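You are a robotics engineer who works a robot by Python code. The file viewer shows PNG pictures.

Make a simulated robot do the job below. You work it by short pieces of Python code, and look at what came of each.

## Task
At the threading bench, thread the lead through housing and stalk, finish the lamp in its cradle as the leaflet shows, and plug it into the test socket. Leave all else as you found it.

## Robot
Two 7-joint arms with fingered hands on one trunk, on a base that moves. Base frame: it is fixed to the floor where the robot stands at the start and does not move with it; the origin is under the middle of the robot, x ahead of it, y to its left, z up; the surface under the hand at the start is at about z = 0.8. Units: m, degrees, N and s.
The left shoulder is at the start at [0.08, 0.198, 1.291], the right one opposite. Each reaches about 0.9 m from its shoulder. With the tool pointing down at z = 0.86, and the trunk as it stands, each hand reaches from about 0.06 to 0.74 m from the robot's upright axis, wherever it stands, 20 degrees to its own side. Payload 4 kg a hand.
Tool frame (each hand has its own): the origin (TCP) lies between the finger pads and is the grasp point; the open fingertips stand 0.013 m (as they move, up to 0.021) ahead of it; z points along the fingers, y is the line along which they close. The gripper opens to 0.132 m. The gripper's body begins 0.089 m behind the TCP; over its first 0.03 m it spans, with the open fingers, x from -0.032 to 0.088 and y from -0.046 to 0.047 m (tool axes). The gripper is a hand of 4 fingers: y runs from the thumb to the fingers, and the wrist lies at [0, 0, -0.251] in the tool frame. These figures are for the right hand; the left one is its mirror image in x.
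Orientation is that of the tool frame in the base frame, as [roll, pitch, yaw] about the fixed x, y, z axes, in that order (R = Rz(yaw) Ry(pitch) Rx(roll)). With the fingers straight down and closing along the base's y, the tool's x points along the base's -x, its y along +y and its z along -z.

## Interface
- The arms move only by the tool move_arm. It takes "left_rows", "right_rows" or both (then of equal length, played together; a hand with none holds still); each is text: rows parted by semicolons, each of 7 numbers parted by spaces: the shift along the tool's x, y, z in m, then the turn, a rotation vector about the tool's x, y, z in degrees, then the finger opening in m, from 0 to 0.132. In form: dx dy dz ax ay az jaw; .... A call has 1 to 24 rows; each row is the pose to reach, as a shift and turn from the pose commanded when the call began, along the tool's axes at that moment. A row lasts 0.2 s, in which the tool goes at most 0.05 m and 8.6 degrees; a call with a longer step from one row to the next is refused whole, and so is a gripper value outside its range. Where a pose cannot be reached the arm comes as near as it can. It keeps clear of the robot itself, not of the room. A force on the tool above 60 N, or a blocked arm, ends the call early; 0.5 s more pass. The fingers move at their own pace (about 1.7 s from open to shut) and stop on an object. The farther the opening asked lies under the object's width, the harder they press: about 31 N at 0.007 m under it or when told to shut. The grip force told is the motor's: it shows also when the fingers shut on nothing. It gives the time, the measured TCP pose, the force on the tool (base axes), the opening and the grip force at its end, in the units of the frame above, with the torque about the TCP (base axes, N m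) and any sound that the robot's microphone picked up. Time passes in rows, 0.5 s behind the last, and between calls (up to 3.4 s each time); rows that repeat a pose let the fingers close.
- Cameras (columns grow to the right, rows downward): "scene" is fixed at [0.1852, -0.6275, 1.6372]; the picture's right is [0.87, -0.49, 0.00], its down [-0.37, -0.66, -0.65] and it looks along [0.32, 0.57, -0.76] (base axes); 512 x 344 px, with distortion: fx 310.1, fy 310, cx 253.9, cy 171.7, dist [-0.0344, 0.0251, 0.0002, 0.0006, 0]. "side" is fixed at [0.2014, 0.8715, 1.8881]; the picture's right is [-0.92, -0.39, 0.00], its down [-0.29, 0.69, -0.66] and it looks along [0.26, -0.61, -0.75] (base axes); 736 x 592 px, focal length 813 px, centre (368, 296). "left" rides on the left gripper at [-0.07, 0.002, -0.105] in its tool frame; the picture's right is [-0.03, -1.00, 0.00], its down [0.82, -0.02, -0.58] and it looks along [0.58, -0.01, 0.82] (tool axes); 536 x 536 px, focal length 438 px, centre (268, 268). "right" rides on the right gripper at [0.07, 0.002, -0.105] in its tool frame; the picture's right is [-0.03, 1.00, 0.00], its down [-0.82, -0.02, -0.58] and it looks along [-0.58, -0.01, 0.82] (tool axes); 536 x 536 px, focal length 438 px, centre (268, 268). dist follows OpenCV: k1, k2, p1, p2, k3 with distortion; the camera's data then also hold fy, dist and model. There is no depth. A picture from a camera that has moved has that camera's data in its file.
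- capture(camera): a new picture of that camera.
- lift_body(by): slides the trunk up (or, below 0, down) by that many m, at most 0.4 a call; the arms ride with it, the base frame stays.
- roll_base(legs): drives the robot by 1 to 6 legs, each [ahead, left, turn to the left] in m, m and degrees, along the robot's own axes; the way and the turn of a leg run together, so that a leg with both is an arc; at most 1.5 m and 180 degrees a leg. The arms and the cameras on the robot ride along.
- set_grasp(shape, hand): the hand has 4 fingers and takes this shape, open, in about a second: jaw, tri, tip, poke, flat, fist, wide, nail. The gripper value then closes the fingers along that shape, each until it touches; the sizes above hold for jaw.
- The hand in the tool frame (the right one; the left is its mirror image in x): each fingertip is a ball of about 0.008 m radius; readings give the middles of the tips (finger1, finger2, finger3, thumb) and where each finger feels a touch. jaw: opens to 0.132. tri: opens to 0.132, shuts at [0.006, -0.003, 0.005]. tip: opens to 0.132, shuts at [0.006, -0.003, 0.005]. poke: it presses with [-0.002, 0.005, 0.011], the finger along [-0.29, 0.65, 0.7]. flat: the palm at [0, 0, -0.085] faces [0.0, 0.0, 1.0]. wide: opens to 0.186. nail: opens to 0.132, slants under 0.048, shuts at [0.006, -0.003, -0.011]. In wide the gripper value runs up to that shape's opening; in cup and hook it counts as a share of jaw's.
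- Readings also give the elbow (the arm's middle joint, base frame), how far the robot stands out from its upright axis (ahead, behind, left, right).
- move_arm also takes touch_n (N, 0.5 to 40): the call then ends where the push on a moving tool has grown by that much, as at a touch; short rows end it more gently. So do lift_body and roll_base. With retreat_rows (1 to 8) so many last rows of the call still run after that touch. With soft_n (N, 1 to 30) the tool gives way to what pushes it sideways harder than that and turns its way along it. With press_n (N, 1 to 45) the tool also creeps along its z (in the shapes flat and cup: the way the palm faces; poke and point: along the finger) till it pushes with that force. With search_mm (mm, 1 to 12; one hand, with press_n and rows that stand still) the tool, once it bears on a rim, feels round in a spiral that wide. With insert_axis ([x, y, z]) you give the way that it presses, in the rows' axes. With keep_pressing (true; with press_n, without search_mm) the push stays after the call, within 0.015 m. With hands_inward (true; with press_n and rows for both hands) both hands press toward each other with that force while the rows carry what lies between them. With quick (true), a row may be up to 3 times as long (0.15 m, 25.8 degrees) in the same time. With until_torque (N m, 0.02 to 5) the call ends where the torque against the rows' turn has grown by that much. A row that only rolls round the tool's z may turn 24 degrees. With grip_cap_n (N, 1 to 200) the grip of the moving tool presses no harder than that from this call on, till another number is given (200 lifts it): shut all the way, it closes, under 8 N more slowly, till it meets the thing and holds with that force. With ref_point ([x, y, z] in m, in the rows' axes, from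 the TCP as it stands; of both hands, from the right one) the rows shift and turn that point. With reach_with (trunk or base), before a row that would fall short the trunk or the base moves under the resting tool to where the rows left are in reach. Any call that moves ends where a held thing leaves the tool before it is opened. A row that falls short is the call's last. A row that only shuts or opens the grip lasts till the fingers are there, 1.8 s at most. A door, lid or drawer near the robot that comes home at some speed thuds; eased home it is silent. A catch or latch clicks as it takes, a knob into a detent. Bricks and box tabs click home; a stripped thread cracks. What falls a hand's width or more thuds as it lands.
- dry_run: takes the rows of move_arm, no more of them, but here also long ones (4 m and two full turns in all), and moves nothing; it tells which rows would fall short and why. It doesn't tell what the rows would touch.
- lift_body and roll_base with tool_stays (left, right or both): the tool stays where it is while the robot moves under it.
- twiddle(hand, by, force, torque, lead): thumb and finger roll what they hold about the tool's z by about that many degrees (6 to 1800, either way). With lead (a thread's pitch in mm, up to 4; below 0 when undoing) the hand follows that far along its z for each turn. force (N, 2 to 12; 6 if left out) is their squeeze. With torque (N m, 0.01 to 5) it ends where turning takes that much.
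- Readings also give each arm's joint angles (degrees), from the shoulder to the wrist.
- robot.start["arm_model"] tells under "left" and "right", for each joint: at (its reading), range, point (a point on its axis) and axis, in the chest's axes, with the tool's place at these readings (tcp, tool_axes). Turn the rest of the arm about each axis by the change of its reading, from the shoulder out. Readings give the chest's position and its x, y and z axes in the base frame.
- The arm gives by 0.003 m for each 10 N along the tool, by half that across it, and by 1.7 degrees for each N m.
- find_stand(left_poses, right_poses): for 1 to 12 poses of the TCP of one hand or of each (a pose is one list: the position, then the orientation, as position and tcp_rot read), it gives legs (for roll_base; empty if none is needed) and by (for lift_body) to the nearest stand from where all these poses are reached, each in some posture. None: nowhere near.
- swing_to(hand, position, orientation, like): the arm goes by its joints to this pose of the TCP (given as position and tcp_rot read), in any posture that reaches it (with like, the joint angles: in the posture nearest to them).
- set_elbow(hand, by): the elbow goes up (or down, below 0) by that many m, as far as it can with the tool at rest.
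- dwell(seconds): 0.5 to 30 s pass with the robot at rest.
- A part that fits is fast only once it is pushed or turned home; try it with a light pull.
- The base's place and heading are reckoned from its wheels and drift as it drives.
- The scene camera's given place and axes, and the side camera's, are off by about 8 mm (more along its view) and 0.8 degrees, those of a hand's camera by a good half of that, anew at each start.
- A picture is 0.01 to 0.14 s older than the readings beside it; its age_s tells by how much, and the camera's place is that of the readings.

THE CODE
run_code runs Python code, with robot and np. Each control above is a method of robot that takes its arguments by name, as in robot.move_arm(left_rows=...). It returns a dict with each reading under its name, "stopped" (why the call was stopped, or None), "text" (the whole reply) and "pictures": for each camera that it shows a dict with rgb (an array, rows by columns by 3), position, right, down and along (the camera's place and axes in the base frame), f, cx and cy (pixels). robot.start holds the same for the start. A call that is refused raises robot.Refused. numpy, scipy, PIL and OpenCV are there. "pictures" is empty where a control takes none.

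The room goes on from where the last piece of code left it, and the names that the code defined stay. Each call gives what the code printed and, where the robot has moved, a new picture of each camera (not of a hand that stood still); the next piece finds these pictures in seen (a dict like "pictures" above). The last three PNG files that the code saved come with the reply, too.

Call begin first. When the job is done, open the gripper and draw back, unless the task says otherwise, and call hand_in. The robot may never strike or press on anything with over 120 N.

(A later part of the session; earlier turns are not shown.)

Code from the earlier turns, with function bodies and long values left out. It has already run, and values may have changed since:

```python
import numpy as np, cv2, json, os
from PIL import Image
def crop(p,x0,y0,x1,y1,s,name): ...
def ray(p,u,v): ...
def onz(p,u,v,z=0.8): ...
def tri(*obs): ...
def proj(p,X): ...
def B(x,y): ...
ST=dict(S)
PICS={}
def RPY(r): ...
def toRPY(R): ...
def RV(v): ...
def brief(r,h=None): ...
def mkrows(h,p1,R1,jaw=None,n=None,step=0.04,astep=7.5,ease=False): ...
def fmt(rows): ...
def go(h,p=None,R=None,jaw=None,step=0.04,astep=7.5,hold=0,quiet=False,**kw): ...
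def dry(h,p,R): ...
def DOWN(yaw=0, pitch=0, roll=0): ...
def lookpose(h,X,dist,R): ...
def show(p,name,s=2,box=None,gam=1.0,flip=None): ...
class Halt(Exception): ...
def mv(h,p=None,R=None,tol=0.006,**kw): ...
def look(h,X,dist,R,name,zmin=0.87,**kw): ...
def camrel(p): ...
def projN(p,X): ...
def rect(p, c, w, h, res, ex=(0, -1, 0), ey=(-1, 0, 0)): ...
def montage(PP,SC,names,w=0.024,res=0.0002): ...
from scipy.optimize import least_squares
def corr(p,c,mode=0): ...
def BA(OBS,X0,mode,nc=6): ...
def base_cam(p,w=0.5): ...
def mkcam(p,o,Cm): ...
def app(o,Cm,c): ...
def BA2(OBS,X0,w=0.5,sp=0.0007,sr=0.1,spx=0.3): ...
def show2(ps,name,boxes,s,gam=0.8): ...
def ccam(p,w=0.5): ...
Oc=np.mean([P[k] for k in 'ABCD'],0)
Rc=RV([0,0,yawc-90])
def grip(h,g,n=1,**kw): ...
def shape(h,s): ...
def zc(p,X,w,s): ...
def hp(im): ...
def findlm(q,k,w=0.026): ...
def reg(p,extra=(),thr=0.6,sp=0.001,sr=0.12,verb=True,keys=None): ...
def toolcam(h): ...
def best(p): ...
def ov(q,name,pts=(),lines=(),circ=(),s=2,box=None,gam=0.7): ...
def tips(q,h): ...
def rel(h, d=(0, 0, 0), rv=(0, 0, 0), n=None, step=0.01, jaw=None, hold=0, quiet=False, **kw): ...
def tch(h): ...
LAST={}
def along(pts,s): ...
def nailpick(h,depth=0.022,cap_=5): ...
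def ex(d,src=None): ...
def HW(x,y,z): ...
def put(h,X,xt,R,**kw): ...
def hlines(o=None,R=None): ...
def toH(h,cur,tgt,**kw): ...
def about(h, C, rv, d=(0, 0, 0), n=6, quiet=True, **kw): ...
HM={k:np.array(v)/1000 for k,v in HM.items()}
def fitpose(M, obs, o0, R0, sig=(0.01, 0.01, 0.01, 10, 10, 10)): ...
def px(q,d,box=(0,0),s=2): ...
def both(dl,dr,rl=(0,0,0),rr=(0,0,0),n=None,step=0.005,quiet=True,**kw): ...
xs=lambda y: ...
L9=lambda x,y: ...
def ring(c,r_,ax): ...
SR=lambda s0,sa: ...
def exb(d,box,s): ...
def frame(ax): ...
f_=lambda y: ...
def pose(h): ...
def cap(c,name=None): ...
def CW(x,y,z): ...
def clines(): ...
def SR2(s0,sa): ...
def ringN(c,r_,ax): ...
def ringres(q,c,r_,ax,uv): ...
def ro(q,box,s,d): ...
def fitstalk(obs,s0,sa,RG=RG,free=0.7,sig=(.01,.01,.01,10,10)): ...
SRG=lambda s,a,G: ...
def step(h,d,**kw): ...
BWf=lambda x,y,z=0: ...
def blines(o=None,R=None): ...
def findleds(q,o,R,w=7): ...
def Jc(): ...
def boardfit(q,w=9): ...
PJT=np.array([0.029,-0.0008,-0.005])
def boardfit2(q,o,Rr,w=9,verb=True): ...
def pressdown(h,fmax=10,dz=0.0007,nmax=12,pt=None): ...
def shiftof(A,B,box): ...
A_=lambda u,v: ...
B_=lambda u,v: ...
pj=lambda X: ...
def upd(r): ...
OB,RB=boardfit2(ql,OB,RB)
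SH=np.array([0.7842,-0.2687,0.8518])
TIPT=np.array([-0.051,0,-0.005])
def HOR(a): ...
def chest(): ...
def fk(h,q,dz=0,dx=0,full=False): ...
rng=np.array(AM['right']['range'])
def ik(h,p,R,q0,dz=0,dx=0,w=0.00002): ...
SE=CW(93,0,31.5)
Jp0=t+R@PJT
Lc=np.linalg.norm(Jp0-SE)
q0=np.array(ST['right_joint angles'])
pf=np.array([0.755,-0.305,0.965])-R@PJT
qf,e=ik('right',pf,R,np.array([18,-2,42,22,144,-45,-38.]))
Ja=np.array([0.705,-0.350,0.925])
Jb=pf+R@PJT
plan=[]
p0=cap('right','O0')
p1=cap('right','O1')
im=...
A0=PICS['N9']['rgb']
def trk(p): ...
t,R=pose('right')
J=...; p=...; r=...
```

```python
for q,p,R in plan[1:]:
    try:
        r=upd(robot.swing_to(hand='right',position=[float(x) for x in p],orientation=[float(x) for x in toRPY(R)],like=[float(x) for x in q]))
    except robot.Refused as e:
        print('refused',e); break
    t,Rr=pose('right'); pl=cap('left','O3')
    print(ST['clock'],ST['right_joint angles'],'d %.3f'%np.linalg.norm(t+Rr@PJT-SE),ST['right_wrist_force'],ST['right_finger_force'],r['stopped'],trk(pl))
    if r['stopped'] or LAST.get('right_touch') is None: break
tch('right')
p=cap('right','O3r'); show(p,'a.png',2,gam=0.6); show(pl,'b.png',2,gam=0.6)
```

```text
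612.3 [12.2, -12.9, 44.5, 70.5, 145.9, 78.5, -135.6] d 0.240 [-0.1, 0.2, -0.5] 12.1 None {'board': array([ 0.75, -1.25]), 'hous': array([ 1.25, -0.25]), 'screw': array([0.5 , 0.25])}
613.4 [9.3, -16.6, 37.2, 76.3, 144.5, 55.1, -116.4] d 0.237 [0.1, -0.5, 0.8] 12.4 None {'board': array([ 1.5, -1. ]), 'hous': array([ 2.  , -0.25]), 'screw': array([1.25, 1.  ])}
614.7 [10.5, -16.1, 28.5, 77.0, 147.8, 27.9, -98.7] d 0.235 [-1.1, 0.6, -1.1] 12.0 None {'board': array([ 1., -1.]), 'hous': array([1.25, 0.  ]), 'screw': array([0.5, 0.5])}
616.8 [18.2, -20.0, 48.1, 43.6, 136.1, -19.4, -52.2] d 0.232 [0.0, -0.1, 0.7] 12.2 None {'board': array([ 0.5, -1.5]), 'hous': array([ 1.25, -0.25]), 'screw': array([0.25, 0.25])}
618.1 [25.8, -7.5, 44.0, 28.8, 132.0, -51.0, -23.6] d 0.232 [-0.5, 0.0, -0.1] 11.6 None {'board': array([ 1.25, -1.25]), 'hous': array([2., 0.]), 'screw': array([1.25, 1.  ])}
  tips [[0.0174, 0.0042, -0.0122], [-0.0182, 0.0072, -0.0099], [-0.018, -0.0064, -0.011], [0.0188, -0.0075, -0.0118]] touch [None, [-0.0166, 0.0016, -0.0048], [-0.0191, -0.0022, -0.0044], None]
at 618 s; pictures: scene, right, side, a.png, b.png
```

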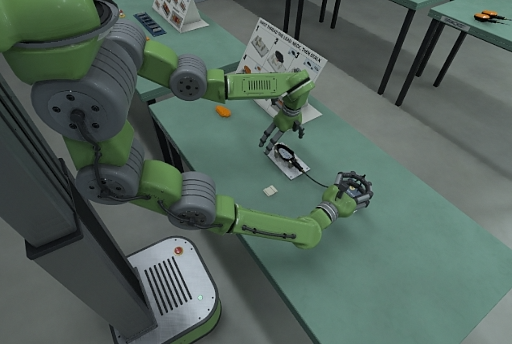

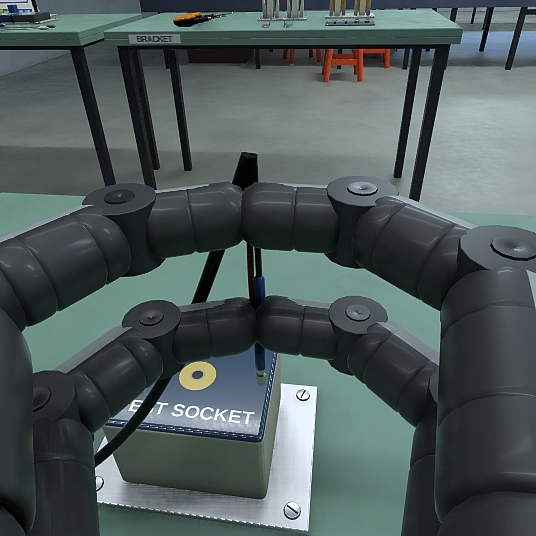

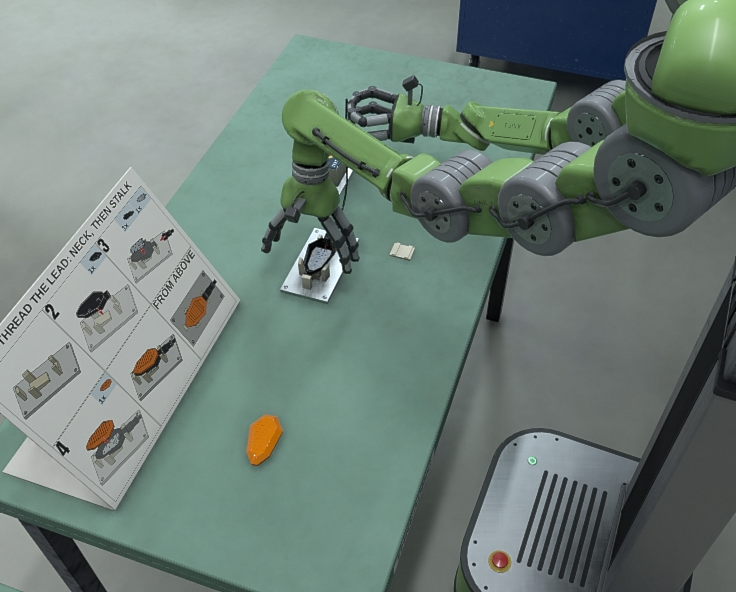

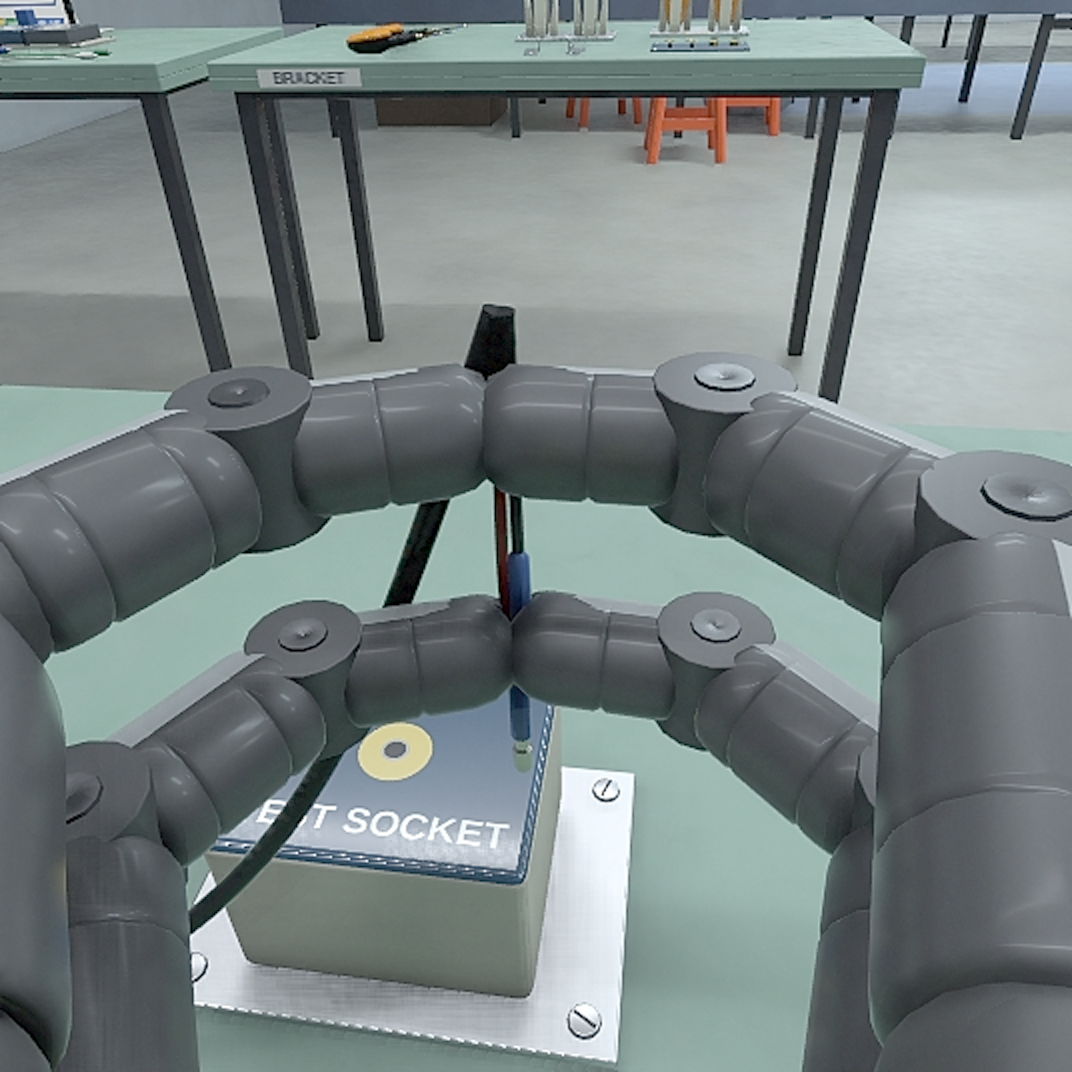

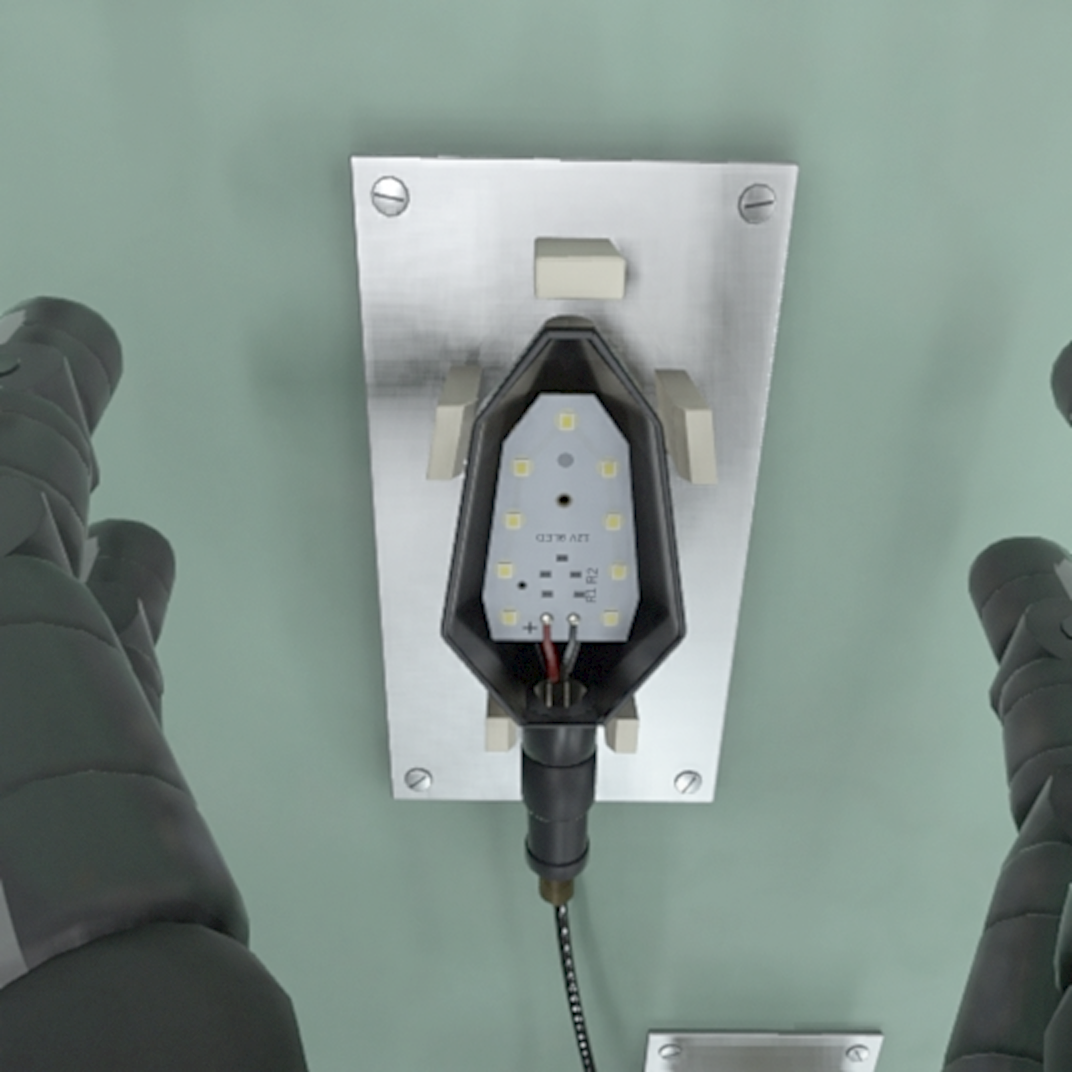

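```python
r=grip('right',0.0,n=2,grip_cap_n=5); tch('right')
t,R=pose('right'); print(t,toRPY(R),t+R@TIPT)
d=SH+[-0.012,-0.008,0.028]-(t+R@TIPT); print(d)
r=rel('right',d,step=0.004,touch_n=3); tch('right')
pl=cap('left','O4'); print(trk(pl))
p=cap('right','O4r'); show(p,'a.png',2,gam=0.6)
p=cap('scene'); show(p,'b.png',6,box=(260,130,400,240),gam=0.7)
```

```text
tips [[0.0174, 0.0042, -0.0122], [-0.0182, 0.0072, -0.0099], [-0.018, -0.0064, -0.011], [0.0196, -0.0064, -0.0108]] touch [None, [-0.0172, 0.0023, -0.0044], [-0.0187, -0.0021, -0.004], None]
[ 0.7622 -0.3057  0.9365] [-165.1  -89.8   -3. ] [ 0.7571 -0.3067  0.8855]
[ 0.0151  0.03   -0.0057]
right p [0.7745, -0.2757, 0.9296] r [-167.2, -89.7, -0.8] F [-0.1, 0.5, 1.1] T [-0.01, -0.01, -0.02] gap 0.0004 gf 5.1 j [20.7, -5.0, 40.2, 29.5, 136.2, -46.7, -29.3]
  t 621.2 stopped None {'right_touch': [None, [-0.0177, 0.002, -0.004], [-0.0181, -0.0022, -0.0033], None], "right joints allow a turn about the tool's z of": [210.0, -150.0], 'stops so far': 2}
  tips [[0.0182, 0.0037, -0.011], [-0.0182, 0.0072, -0.0099], [-0.018, -0.0064, -0.011], [0.0191, -0.0077, -0.0108]] touch [None, [-0.0177, 0.002, -0.004], [-0.0181, -0.0022, -0.0033], None]
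{'board': array([-0.75, -1.25]), 'hous': array([ 1.25, -0.25]), 'screw': array([0.25, 0.25])}
at 621 s; pictures: scene, right, side, a.png, b.png
```

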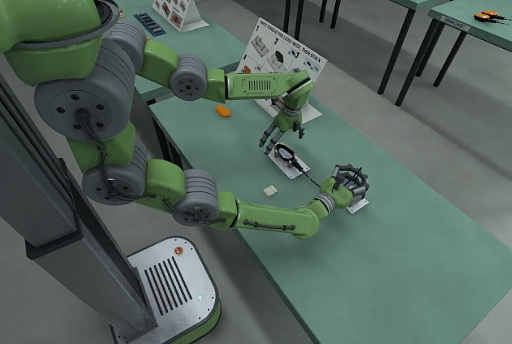

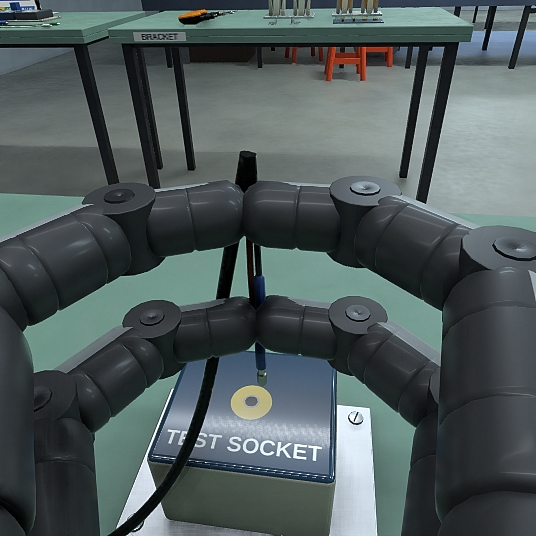

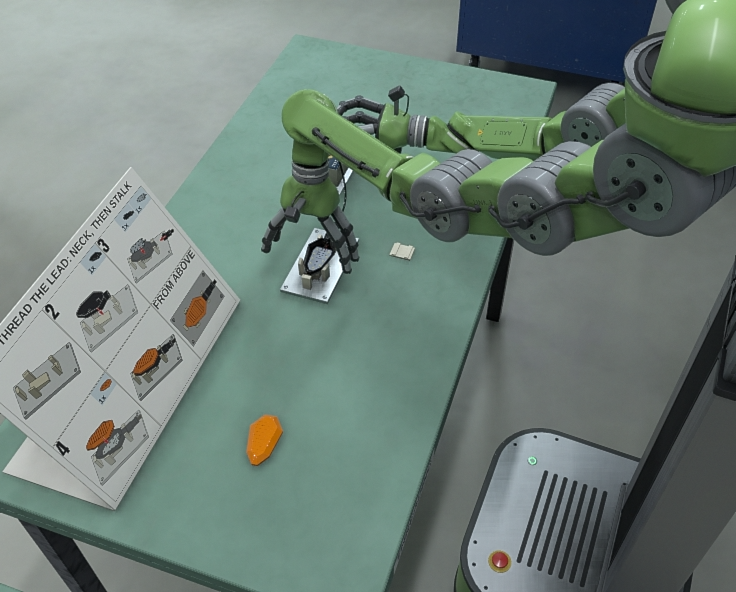

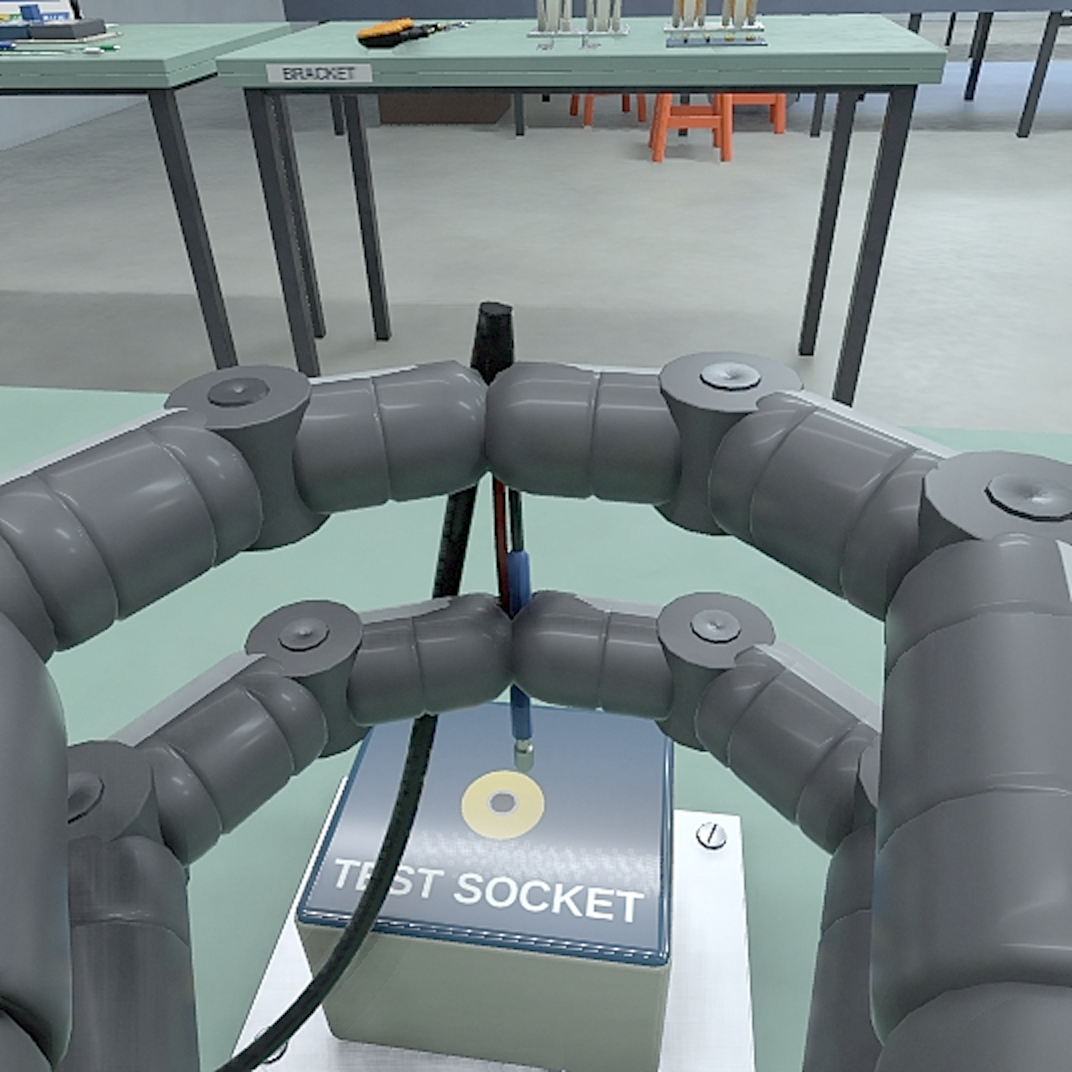

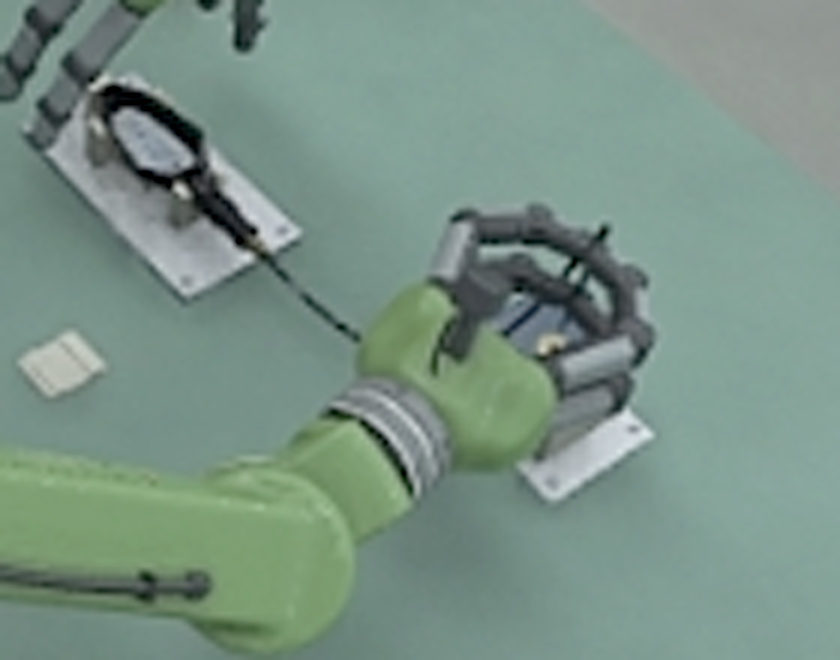

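```python
LC=[ccam(PICS[k]) for k in['L13','L14','L15']]
for i,q in enumerate(LC):
    u,v=proj(q,[0.60,0.33,0.805]).astype(int); box=(max(0,u-125),max(0,v-125),min(536,u+125),min(536,v+125)); print(box,q['position'],q['along'])
    show(q,'abc'[i]+'.png',4,box=box,gam=0.8)
```

```text
(np.int64(148), np.int64(137), np.int64(398), np.int64(387)) [0.5925 0.385  1.0212] [ 0.0217 -0.2581 -0.9659]
(np.int64(155), np.int64(131), np.int64(405), np.int64(381)) [0.5072 0.4081 0.986 ] [ 0.4211 -0.3942 -0.8169]
(np.int64(155), np.int64(130), np.int64(405), np.int64(380)) [0.4736 0.3189 0.9953] [ 0.5772  0.022  -0.8163]
at 621 s; pictures: a.png, b.png, c.png
```

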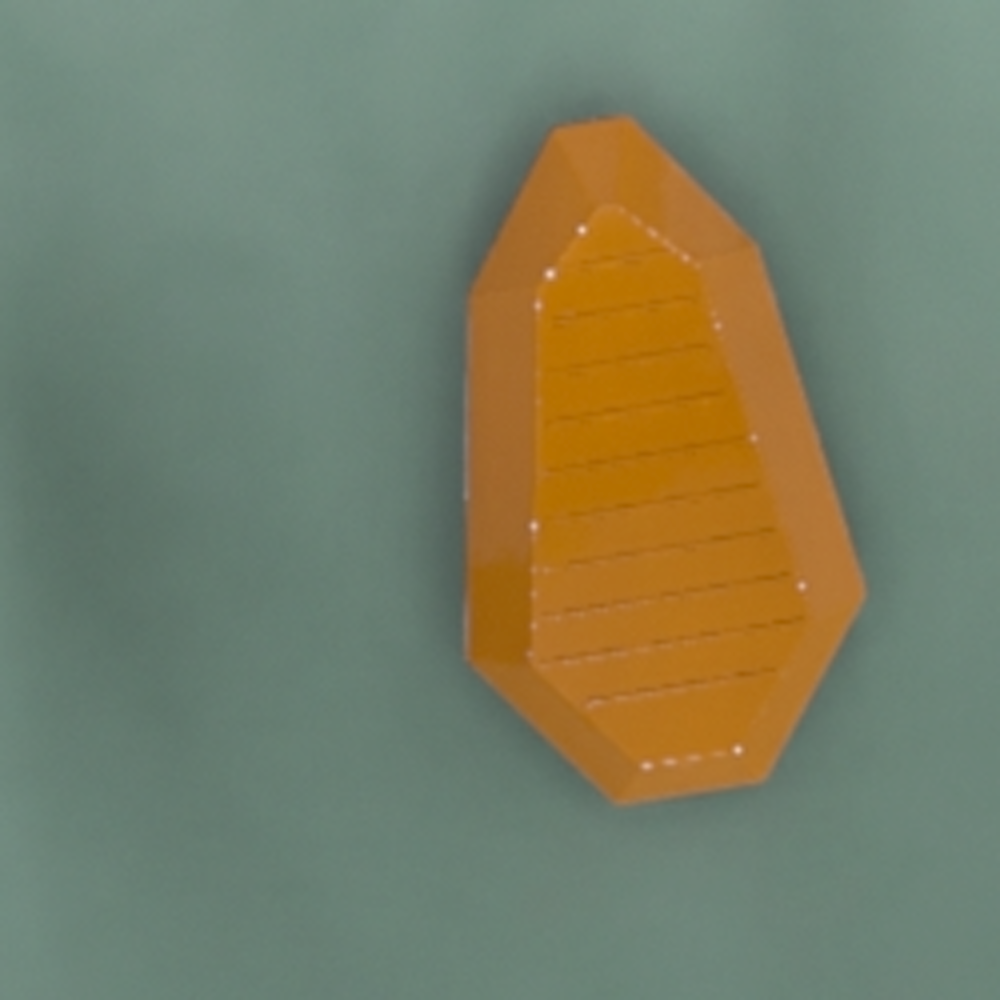

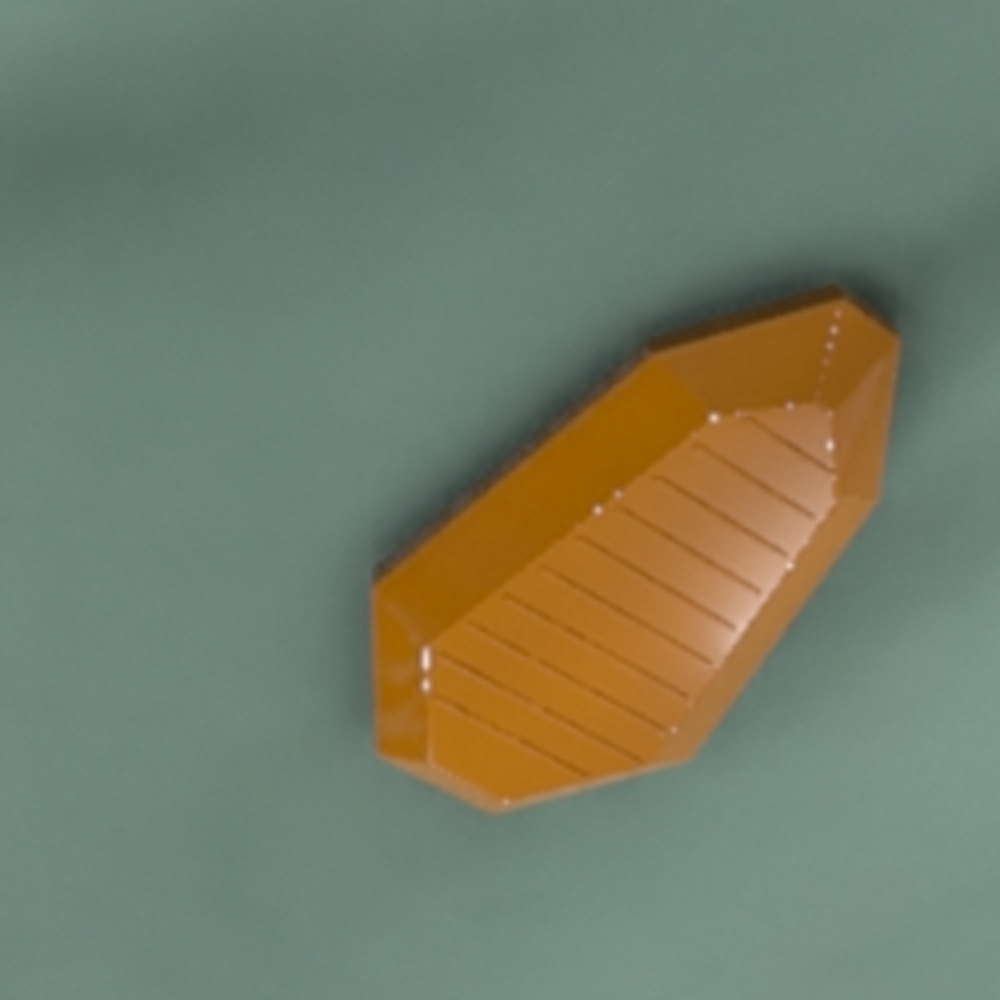

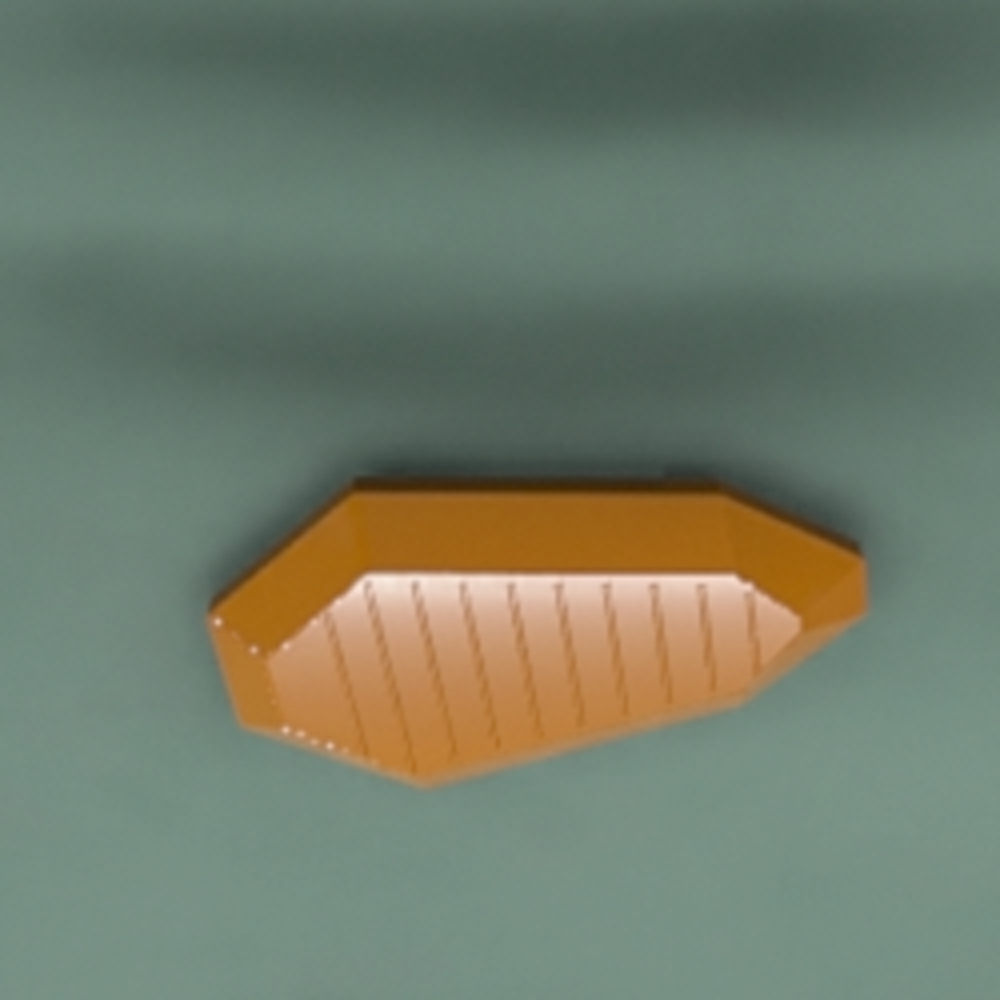

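```python
bxs=[(148,137),(155,131),(155,130)]
LP={'t-':[(553,129),(846,297),(865,560)],'t+':[(630,116),(901,342),(869,612)],'m-':[(469,294),(654,355),(724,494)],'m+':[(758,244),(880,498),(745,704)],'w-':[(467,660),(372,590),(355,492)],'w+':[(866,594),(690,762),(425,789)],'n-':[(619,805),(376,754),(208,618)],'n+':[(767,782),(495,813),(241,724)],
'Tm-':[(540,288),(713,418),(738,574)],'Tm+':[(697,265),(836,500),None],'Tw-':[(530,658),(426,650),(366,573)],'Tn-':[(645,767),(428,764),(268,660)],'Tn+':[(741,750),(505,803),(285,730)],'Tt':[(610,207),(826,408),(801,628)],
'Bt-':[None,(838,286),(860,545)],'Bm-':[None,(648,347),(718,480)],'Bw-':[None,(373,574),(357,478)]}
LW={}
for k,L in LP.items():
    LW[k],e=tri(*[(q,b[0]+uv[0]/4,b[1]+uv[1]/4) for q,b,uv in zip(LC,bxs,L) if uv]); print(k,LW[k],e)
ax=(LW['n-']+LW['n+']+LW['w-']+LW['w+']-LW['t-']-LW['t+']-LW['m-']-LW['m+']); print(ax/np.linalg.norm(ax)); ax[2]=0
RL=frame(ax); OL=(LW['n-']+LW['n+'])/2; OL[2]=0.8; print(OL,toRPY(RL))
for k in LW: print(k,(RL.T@(LW[k]-OL)*1000).round(1))
im=LC[2]['rgb'][235:275,225:375]; Image.fromarray((255*(cv2.resize(np.ascontiguousarray(im),None,fx=9,fy=9,interpolation=cv2.INTER_CUBIC)/255.)**0.5).astype(np.uint8)).save('a.png')
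```

```text
t- [0.6045 0.3777 0.8092] [0.83, 0.82, 0.36]
t+ [0.6133 0.3794 0.8094] [0.71, 0.35, 0.41]
m- [0.595  0.3578 0.8094] [0.68, 0.43, 0.3]
m+ [0.6295 0.3649 0.8093] [0.77, 0.57, 0.43]
w- [0.5961 0.311  0.8095] [0.53, 0.27, 0.28]
w+ [0.6465 0.3212 0.8096] [0.56, 0.5, 0.25]
n- [0.6165 0.2914 0.8092] [0.61, 0.67, 0.43]
n+ [0.6359 0.295  0.8085] [0.76, 0.59, 0.31]
Tm- [0.603  0.3595 0.8156] [0.69, 0.38, 0.54]
Tm+ [0.6218 0.3624 0.8147] [0.37, 0.37]
Tw- [0.6039 0.313  0.8159] [0.12, 0.03, 0.15]
Tn- [0.6186 0.2996 0.8156] [0.74, 0.6, 0.56]
Tn+ [0.6308 0.3018 0.8152] [0.46, 0.52, 0.37]
Tt [0.611  0.3691 0.8156] [0.61, 0.66, 0.43]
Bt- [0.6047 0.378  0.8056] [0.32, 0.32]
Bm- [0.5948 0.3577 0.8066] [0.05, 0.05]
Bw- [0.5959 0.3114 0.8064] [0.06, 0.06]
[ 0.1977 -0.9803 -0.0019]
[0.6262 0.2932 0.8   ] [  0.       0.     -78.5979]
t- [-87.2  -4.6   9.2]
t+ [-87.    4.4   9.4]
m- [-69.5 -17.8   9.4]
m+ [-69.6  17.4   9.3]
w- [-23.4 -26.    9.5]
w+ [-23.4  25.4   9.6]
n- [-0.2 -9.9  9.2]
n+ [0.2 9.9 8.5]
Tm- [-69.6  -9.7  15.6]
Tm+ [-68.7   9.4  14.7]
Tw- [-23.9 -17.9  15.9]
Tn- [-7.8 -6.2 15.6]
Tn+ [-7.5  6.2 15.2]
Tt [-77.4   0.1  15.6]
Bt- [-87.4  -4.3   5.6]
Bm- [-69.4 -18.1   6.6]
Bw- [-23.9 -26.1   6.4]
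at 621 s; pictures: a.png
```

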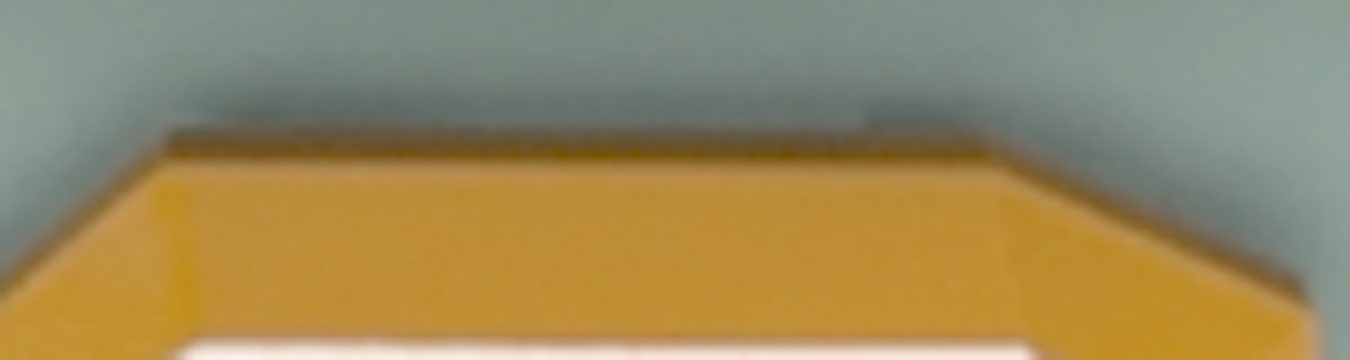

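```python
LMd={k:np.array(v)/1000 for k,v in {'t-':(-87.1,-4.5,3.1),'t+':(-87.1,4.5,3.1),'m-':(-69.5,-17.6,3.1),'m+':(-69.5,17.6,3.1),'w-':(-23.4,-25.7,3.1),'w+':(-23.4,25.7,3.1),'n-':(0,-9.9,3.1),'n+':(0,9.9,3.1),'Tm-':(-69.2,-9.6,9.3),'Tm+':(-69.2,9.6,9.3),'Tw-':(-23.9,-17.9,9.3),'Tw+':(-23.9,17.9,9.3),'Tn-':(-7.7,-6.2,9.3),'Tn+':(-7.7,6.2,9.3)}.items()}
OL[2]=0.8062
def llines(o=None,R=None):
    o=OL if o is None else o; R=RL if R is None else R
    return [[o+R@LMd[k] for k in['n+','w+','m+','t+','t-','m-','w-','n-','n+']],[o+R@LMd[k] for k in['Tm+','Tw+','Tn+','Tn-','Tw-','Tm-']]]
qh=reg(pl,thr=0.47); OB,RB=boardfit2(qh,OB,RB)
show(qh,'b.png',7,box=(210,150,350,380),gam=0.5)
r=rel('left',[-0.01,0.04,0.03],step=0.02,quiet=True)
Rg=DOWN(toRPY(RL)[2]+180,0); T0=OL+RL@np.array([-0.046,0,0])
mv('left',np.r_[T0[:2],0.87],Rg,jaw=0.07)
mv('left',np.r_[T0[:2],0.835],Rg,step=0.02)
p=cap('left','P0'); q=ccam(p); ov(q,'a.png',lines=llines(),s=2,gam=0.8); tch('left'); tch('right')
```

```text
reg [('A', 0.71), ('B', 0.67), ('C', 0.76), ('D', 0.83)] shift [0.1 0.2 0.3] rot [ 0.02 -0.01  0.01] res [-0.1  0.1  0.1  0.1 -0.4  0.   0.2 -0.2]
board in cradle [16.4 -1.9 30. ] [-0.1  0.8 -1.2] 9 maxres 0.3
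  tips [[-0.018, 0.0438, 0.0048], [0.0178, 0.0422, 0.0054], [0.0176, -0.0434, 0.0054], [-0.0191, -0.0428, 0.0061]] touch None
  tips [[0.0182, 0.0037, -0.011], [-0.0182, 0.0072, -0.0099], [-0.018, -0.0064, -0.011], [0.0191, -0.0077, -0.0108]] touch [None, [-0.0174, 0.0012, -0.0042], [-0.0178, -0.0023, -0.0036], None]
at 626 s; pictures: scene, right, left, side, b.png, a.png
```

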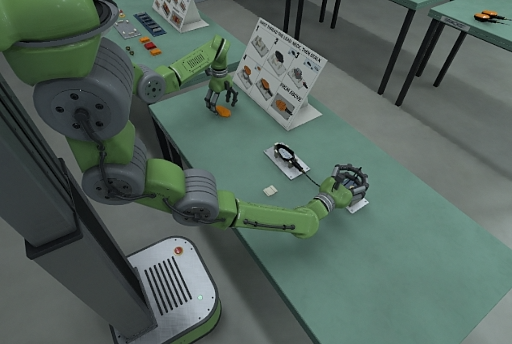

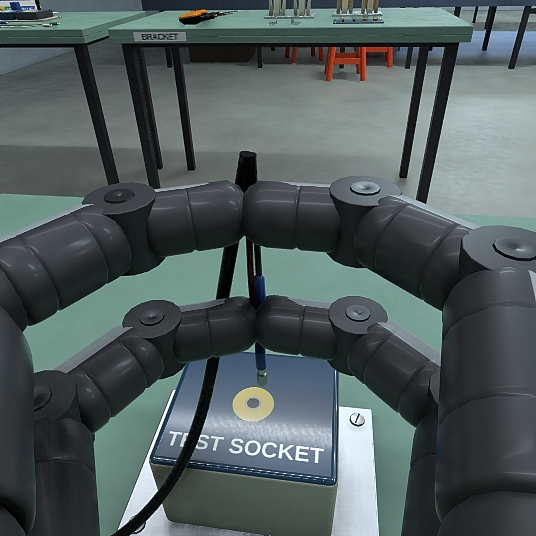

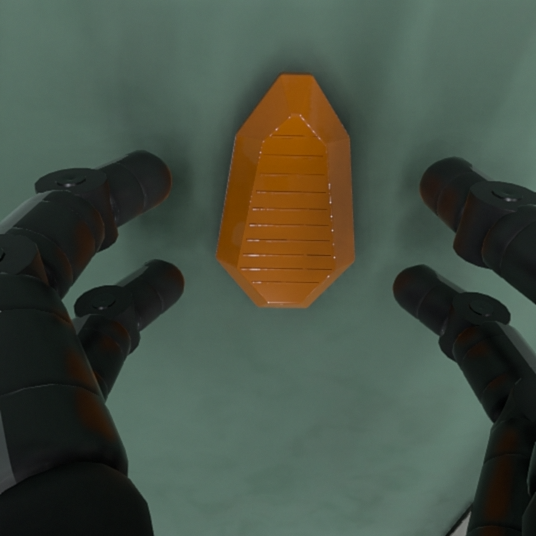

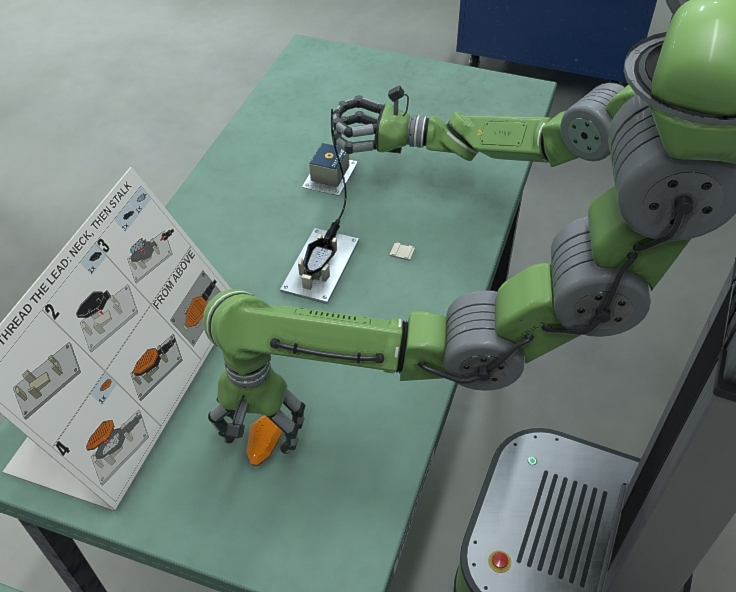

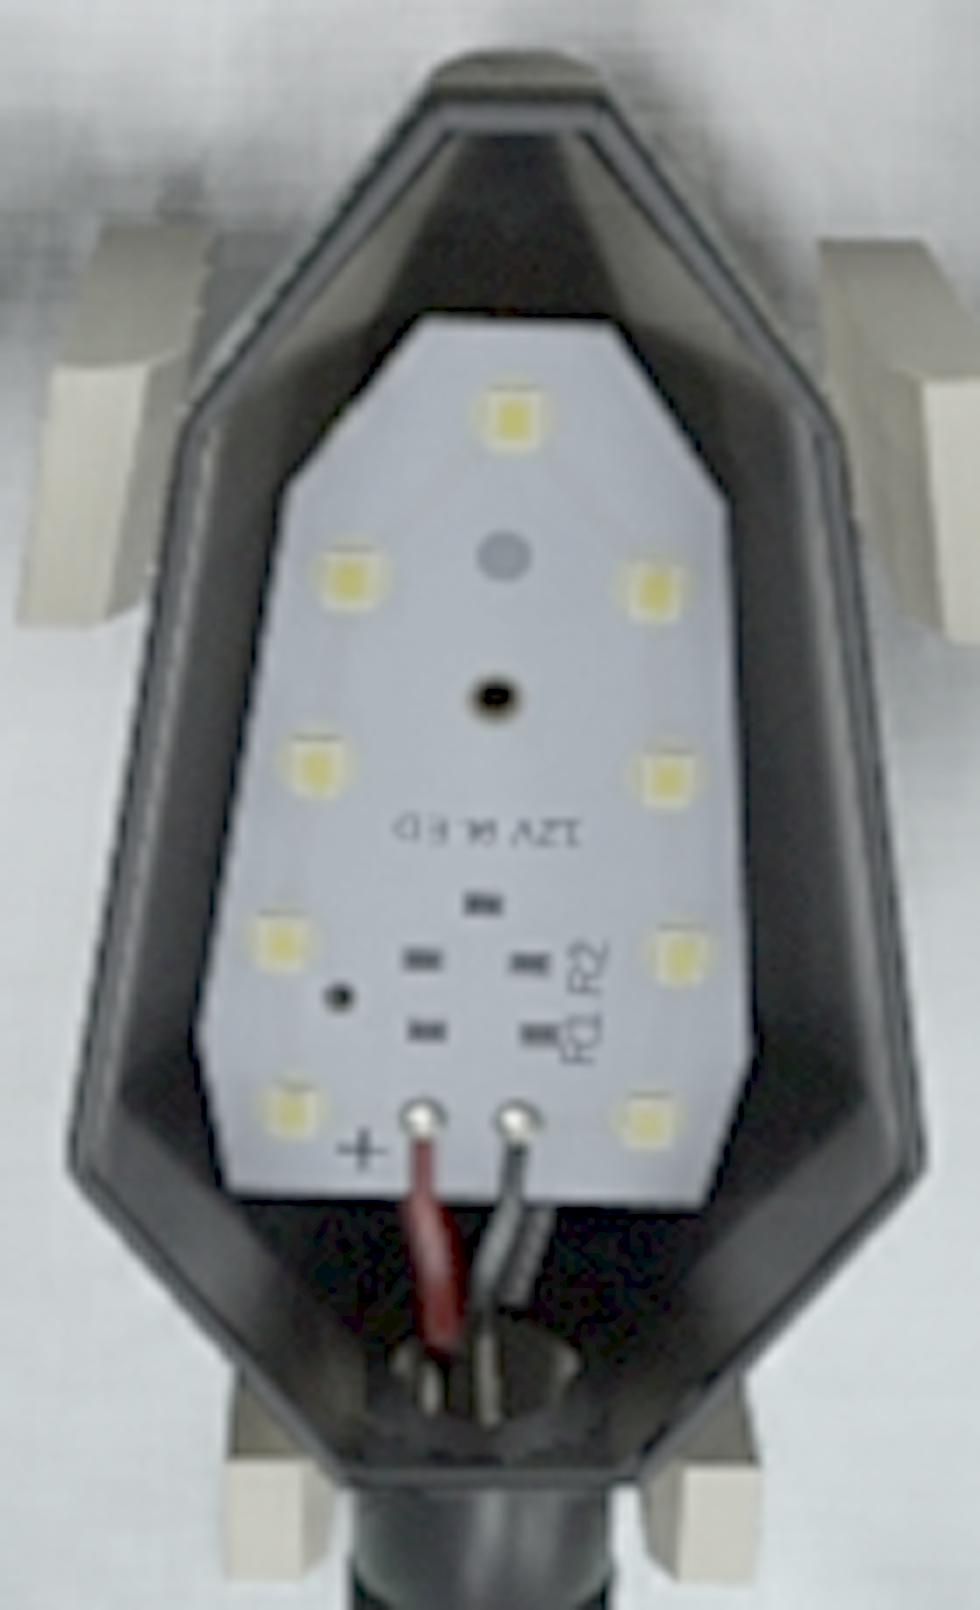

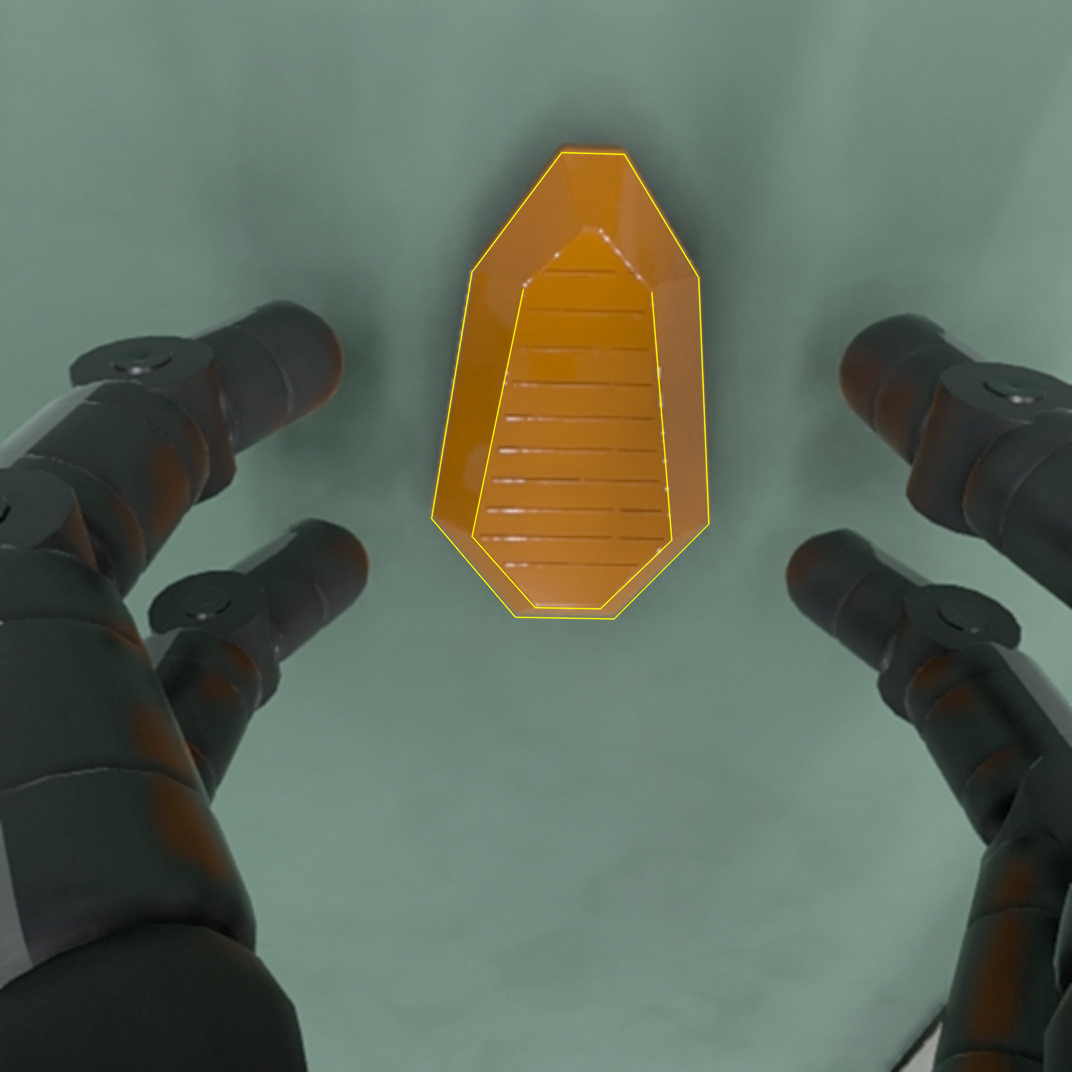

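```python
Hn,RH0=fitpose(HM,px(qh,{'Ht-':(428,97),'Ht+':(602,100),'Hm-':(184,428),'Hm+':(843,440),'Hw-':(68,1160),'Hw+':(930,1170),'Hn-':(335,1487),'Hn+':(640,1490)},(210,150),7),CW(30,0,42.7),Rc,sig=(.003,.003,.0003,.5,.3,3))
print('housing',(Rc.T@(Hn-Oc)*1000).round(1),toRPY(Rc.T@RH0).round(2))
mv('left',np.r_[T0[:2],0.822]+RL@[-0.0005,0,0],Rg,step=0.005,jaw=0.060,touch_n=3)
r=rel('left',[0,0,-0.012],step=0.001,touch_n=1.5,quiet=True); tch('left')
r=grip('left',0.0,n=6,grip_cap_n=5); brief(r,'left'); tch('left')
p=cap('left','P1'); show(p,'a.png',2,gam=0.8)
r=rel('left',[0,0,0.012],step=0.002,quiet=True)
r=rel('left',[0,0,0.02],step=0.008); tch('left')
p=cap('left','P2'); show(p,'b.png',3,box=(150,40,450,420),gam=0.8)
```

```text
fit [ 0.6957 -0.0625  0.8423] [  0.39   0.53 -85.33] res [ 0.1  0.1  0.9 -0.2 -0.2 -0.  -0.4 -1.2 -0.3  1.2 -0.7  0.4  0.   0.1  0.4 -0.1]
housing [30.9 -0.4 42.3] [0.39 0.53 0.86]
left p [0.6177, 0.336, 0.814] r [-180.0, 0.3, -78.8] F [-0.7, 0.0, 0.3] T [-0.04, 0.04, -0.02] gap 0.0603 gf 0.0 j [17.1, 14.8, 13.6, 64.8, 142.3, 113.8, -43.7]
  t 629.7 stopped stopped in row 11 (left hand): the force on the tool changed by as much as was asked; the commanded pose now lies on the row's line, as far along as the tool got {'left_touch': [None, [0.0208, 0.0386, 0.0144], None, None], 'right_touch': [None, [-0.0166, 0.0026, -0.0037], [-0.0181, -0.0029, -0.0034], None], "left joints allow a turn about the tool's z of": [130.0, -210.0], 'stops so far': 2, 'stopped in row 11 (left hand)': "the force on the tool changed by as much as was asked; the commanded pose now lies on the row's line, as far along as the tool got"}
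  tips [[-0.0185, 0.0384, 0.0051], [0.0186, 0.0381, 0.005], [0.0176, -0.037, 0.0045], [-0.0185, -0.0376, 0.0046]] touch [None, [0.0208, 0.0386, 0.0144], None, None]
left p [0.6177, 0.3359, 0.8142] r [-179.9, 0.3, -78.8] F [-0.4, 0.4, 0.6] T [-0.01, 0.01, 0.02] gap 0.0384 gf 4.7 j [17.1, 14.7, 13.6, 64.9, 142.3, 113.8, -43.7]
  t 632.1 stopped None {'left_mean force': [-0.33, 0.04, 1.26], 'left_touch': [[-0.0167, 0.019, 0.008], [0.0186, 0.0267, 0.0081], [0.0188, -0.0248, 0.0086], [-0.0183, -0.0179, 0.0082]], 'right_mean force': [0.02, 0.02, -0.11], 'right_touch': [None, [-0.0171, 0.0019, -0.0034], [-0.018, -0.0028, -0.0044], None], "left joints allow a turn about the tool's z of": [130.0, -210.0], 'stops so far': 2}
  tips [[-0.018, 0.0252, 0.0052], [0.0182, 0.0313, 0.0047], [0.018, -0.0301, 0.0053], [-0.019, -0.0236, 0.0053]] touch [[-0.0167, 0.019, 0.008], [0.0186, 0.0267, 0.0081], [0.0188, -0.0248, 0.0086], [-0.0183, -0.0179, 0.0082]]
left p [0.6164, 0.3374, 0.8271] r [-179.9, 0.3, -78.8] F [0.5, 0.7, 0.1] T [-0.01, 0.03, -0.01] gap 0.0295 gf 5.0 j [17.1, 13.7, 15.3, 66.3, 140.6, 116.9, -45.3]
  t 634.1 stopped stopped in row 6 (left hand): the held thing left the tool; the commanded pose is now the measured one {'left_touch': [None, [0.0219, 0.0258, 0.0129], [0.023, -0.0254, 0.0129], None], 'right_touch': [None, [-0.0173, 0.0016, -0.004], [-0.0171, -0.0013, -0.0034], None], "left joints allow a turn about the tool's z of": [130.0, -210.0], 'stops so far': 2, 'stopped in row 6 (left hand)': 'the held thing left the tool; the commanded pose is now the measured one'}
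left p [0.6172, 0.3378, 0.8471] r [-179.8, 0.3, -78.6] F [-0.2, 0.6, -0.2] T [0.01, -0.02, 0.01] gap 0.0295 gf 5.1 j [17.2, 12.5, 18.1, 68.1, 137.8, 121.8, -48.2]
  t 635.3 stopped None {'left_touch': [None, [0.0222, 0.0255, 0.0134], [0.0229, -0.0249, 0.0135], None], 'right_touch': [None, [-0.0165, 0.0018, -0.0037], [-0.0192, -0.0022, -0.0049], None], "left joints allow a turn about the tool's z of": [130.0, -220.0], 'stops so far': 2}
  tips [[-0.0177, 0.0146, 0.003], [0.0187, 0.0266, 0.0053], [0.0174, -0.0265, 0.0049], [-0.0192, -0.0174, 0.0041]] touch [None, [0.0222, 0.0255, 0.0134], [0.0229, -0.0249, 0.0135], None]
at 636 s; pictures: scene, left, side, a.png, b.png
```

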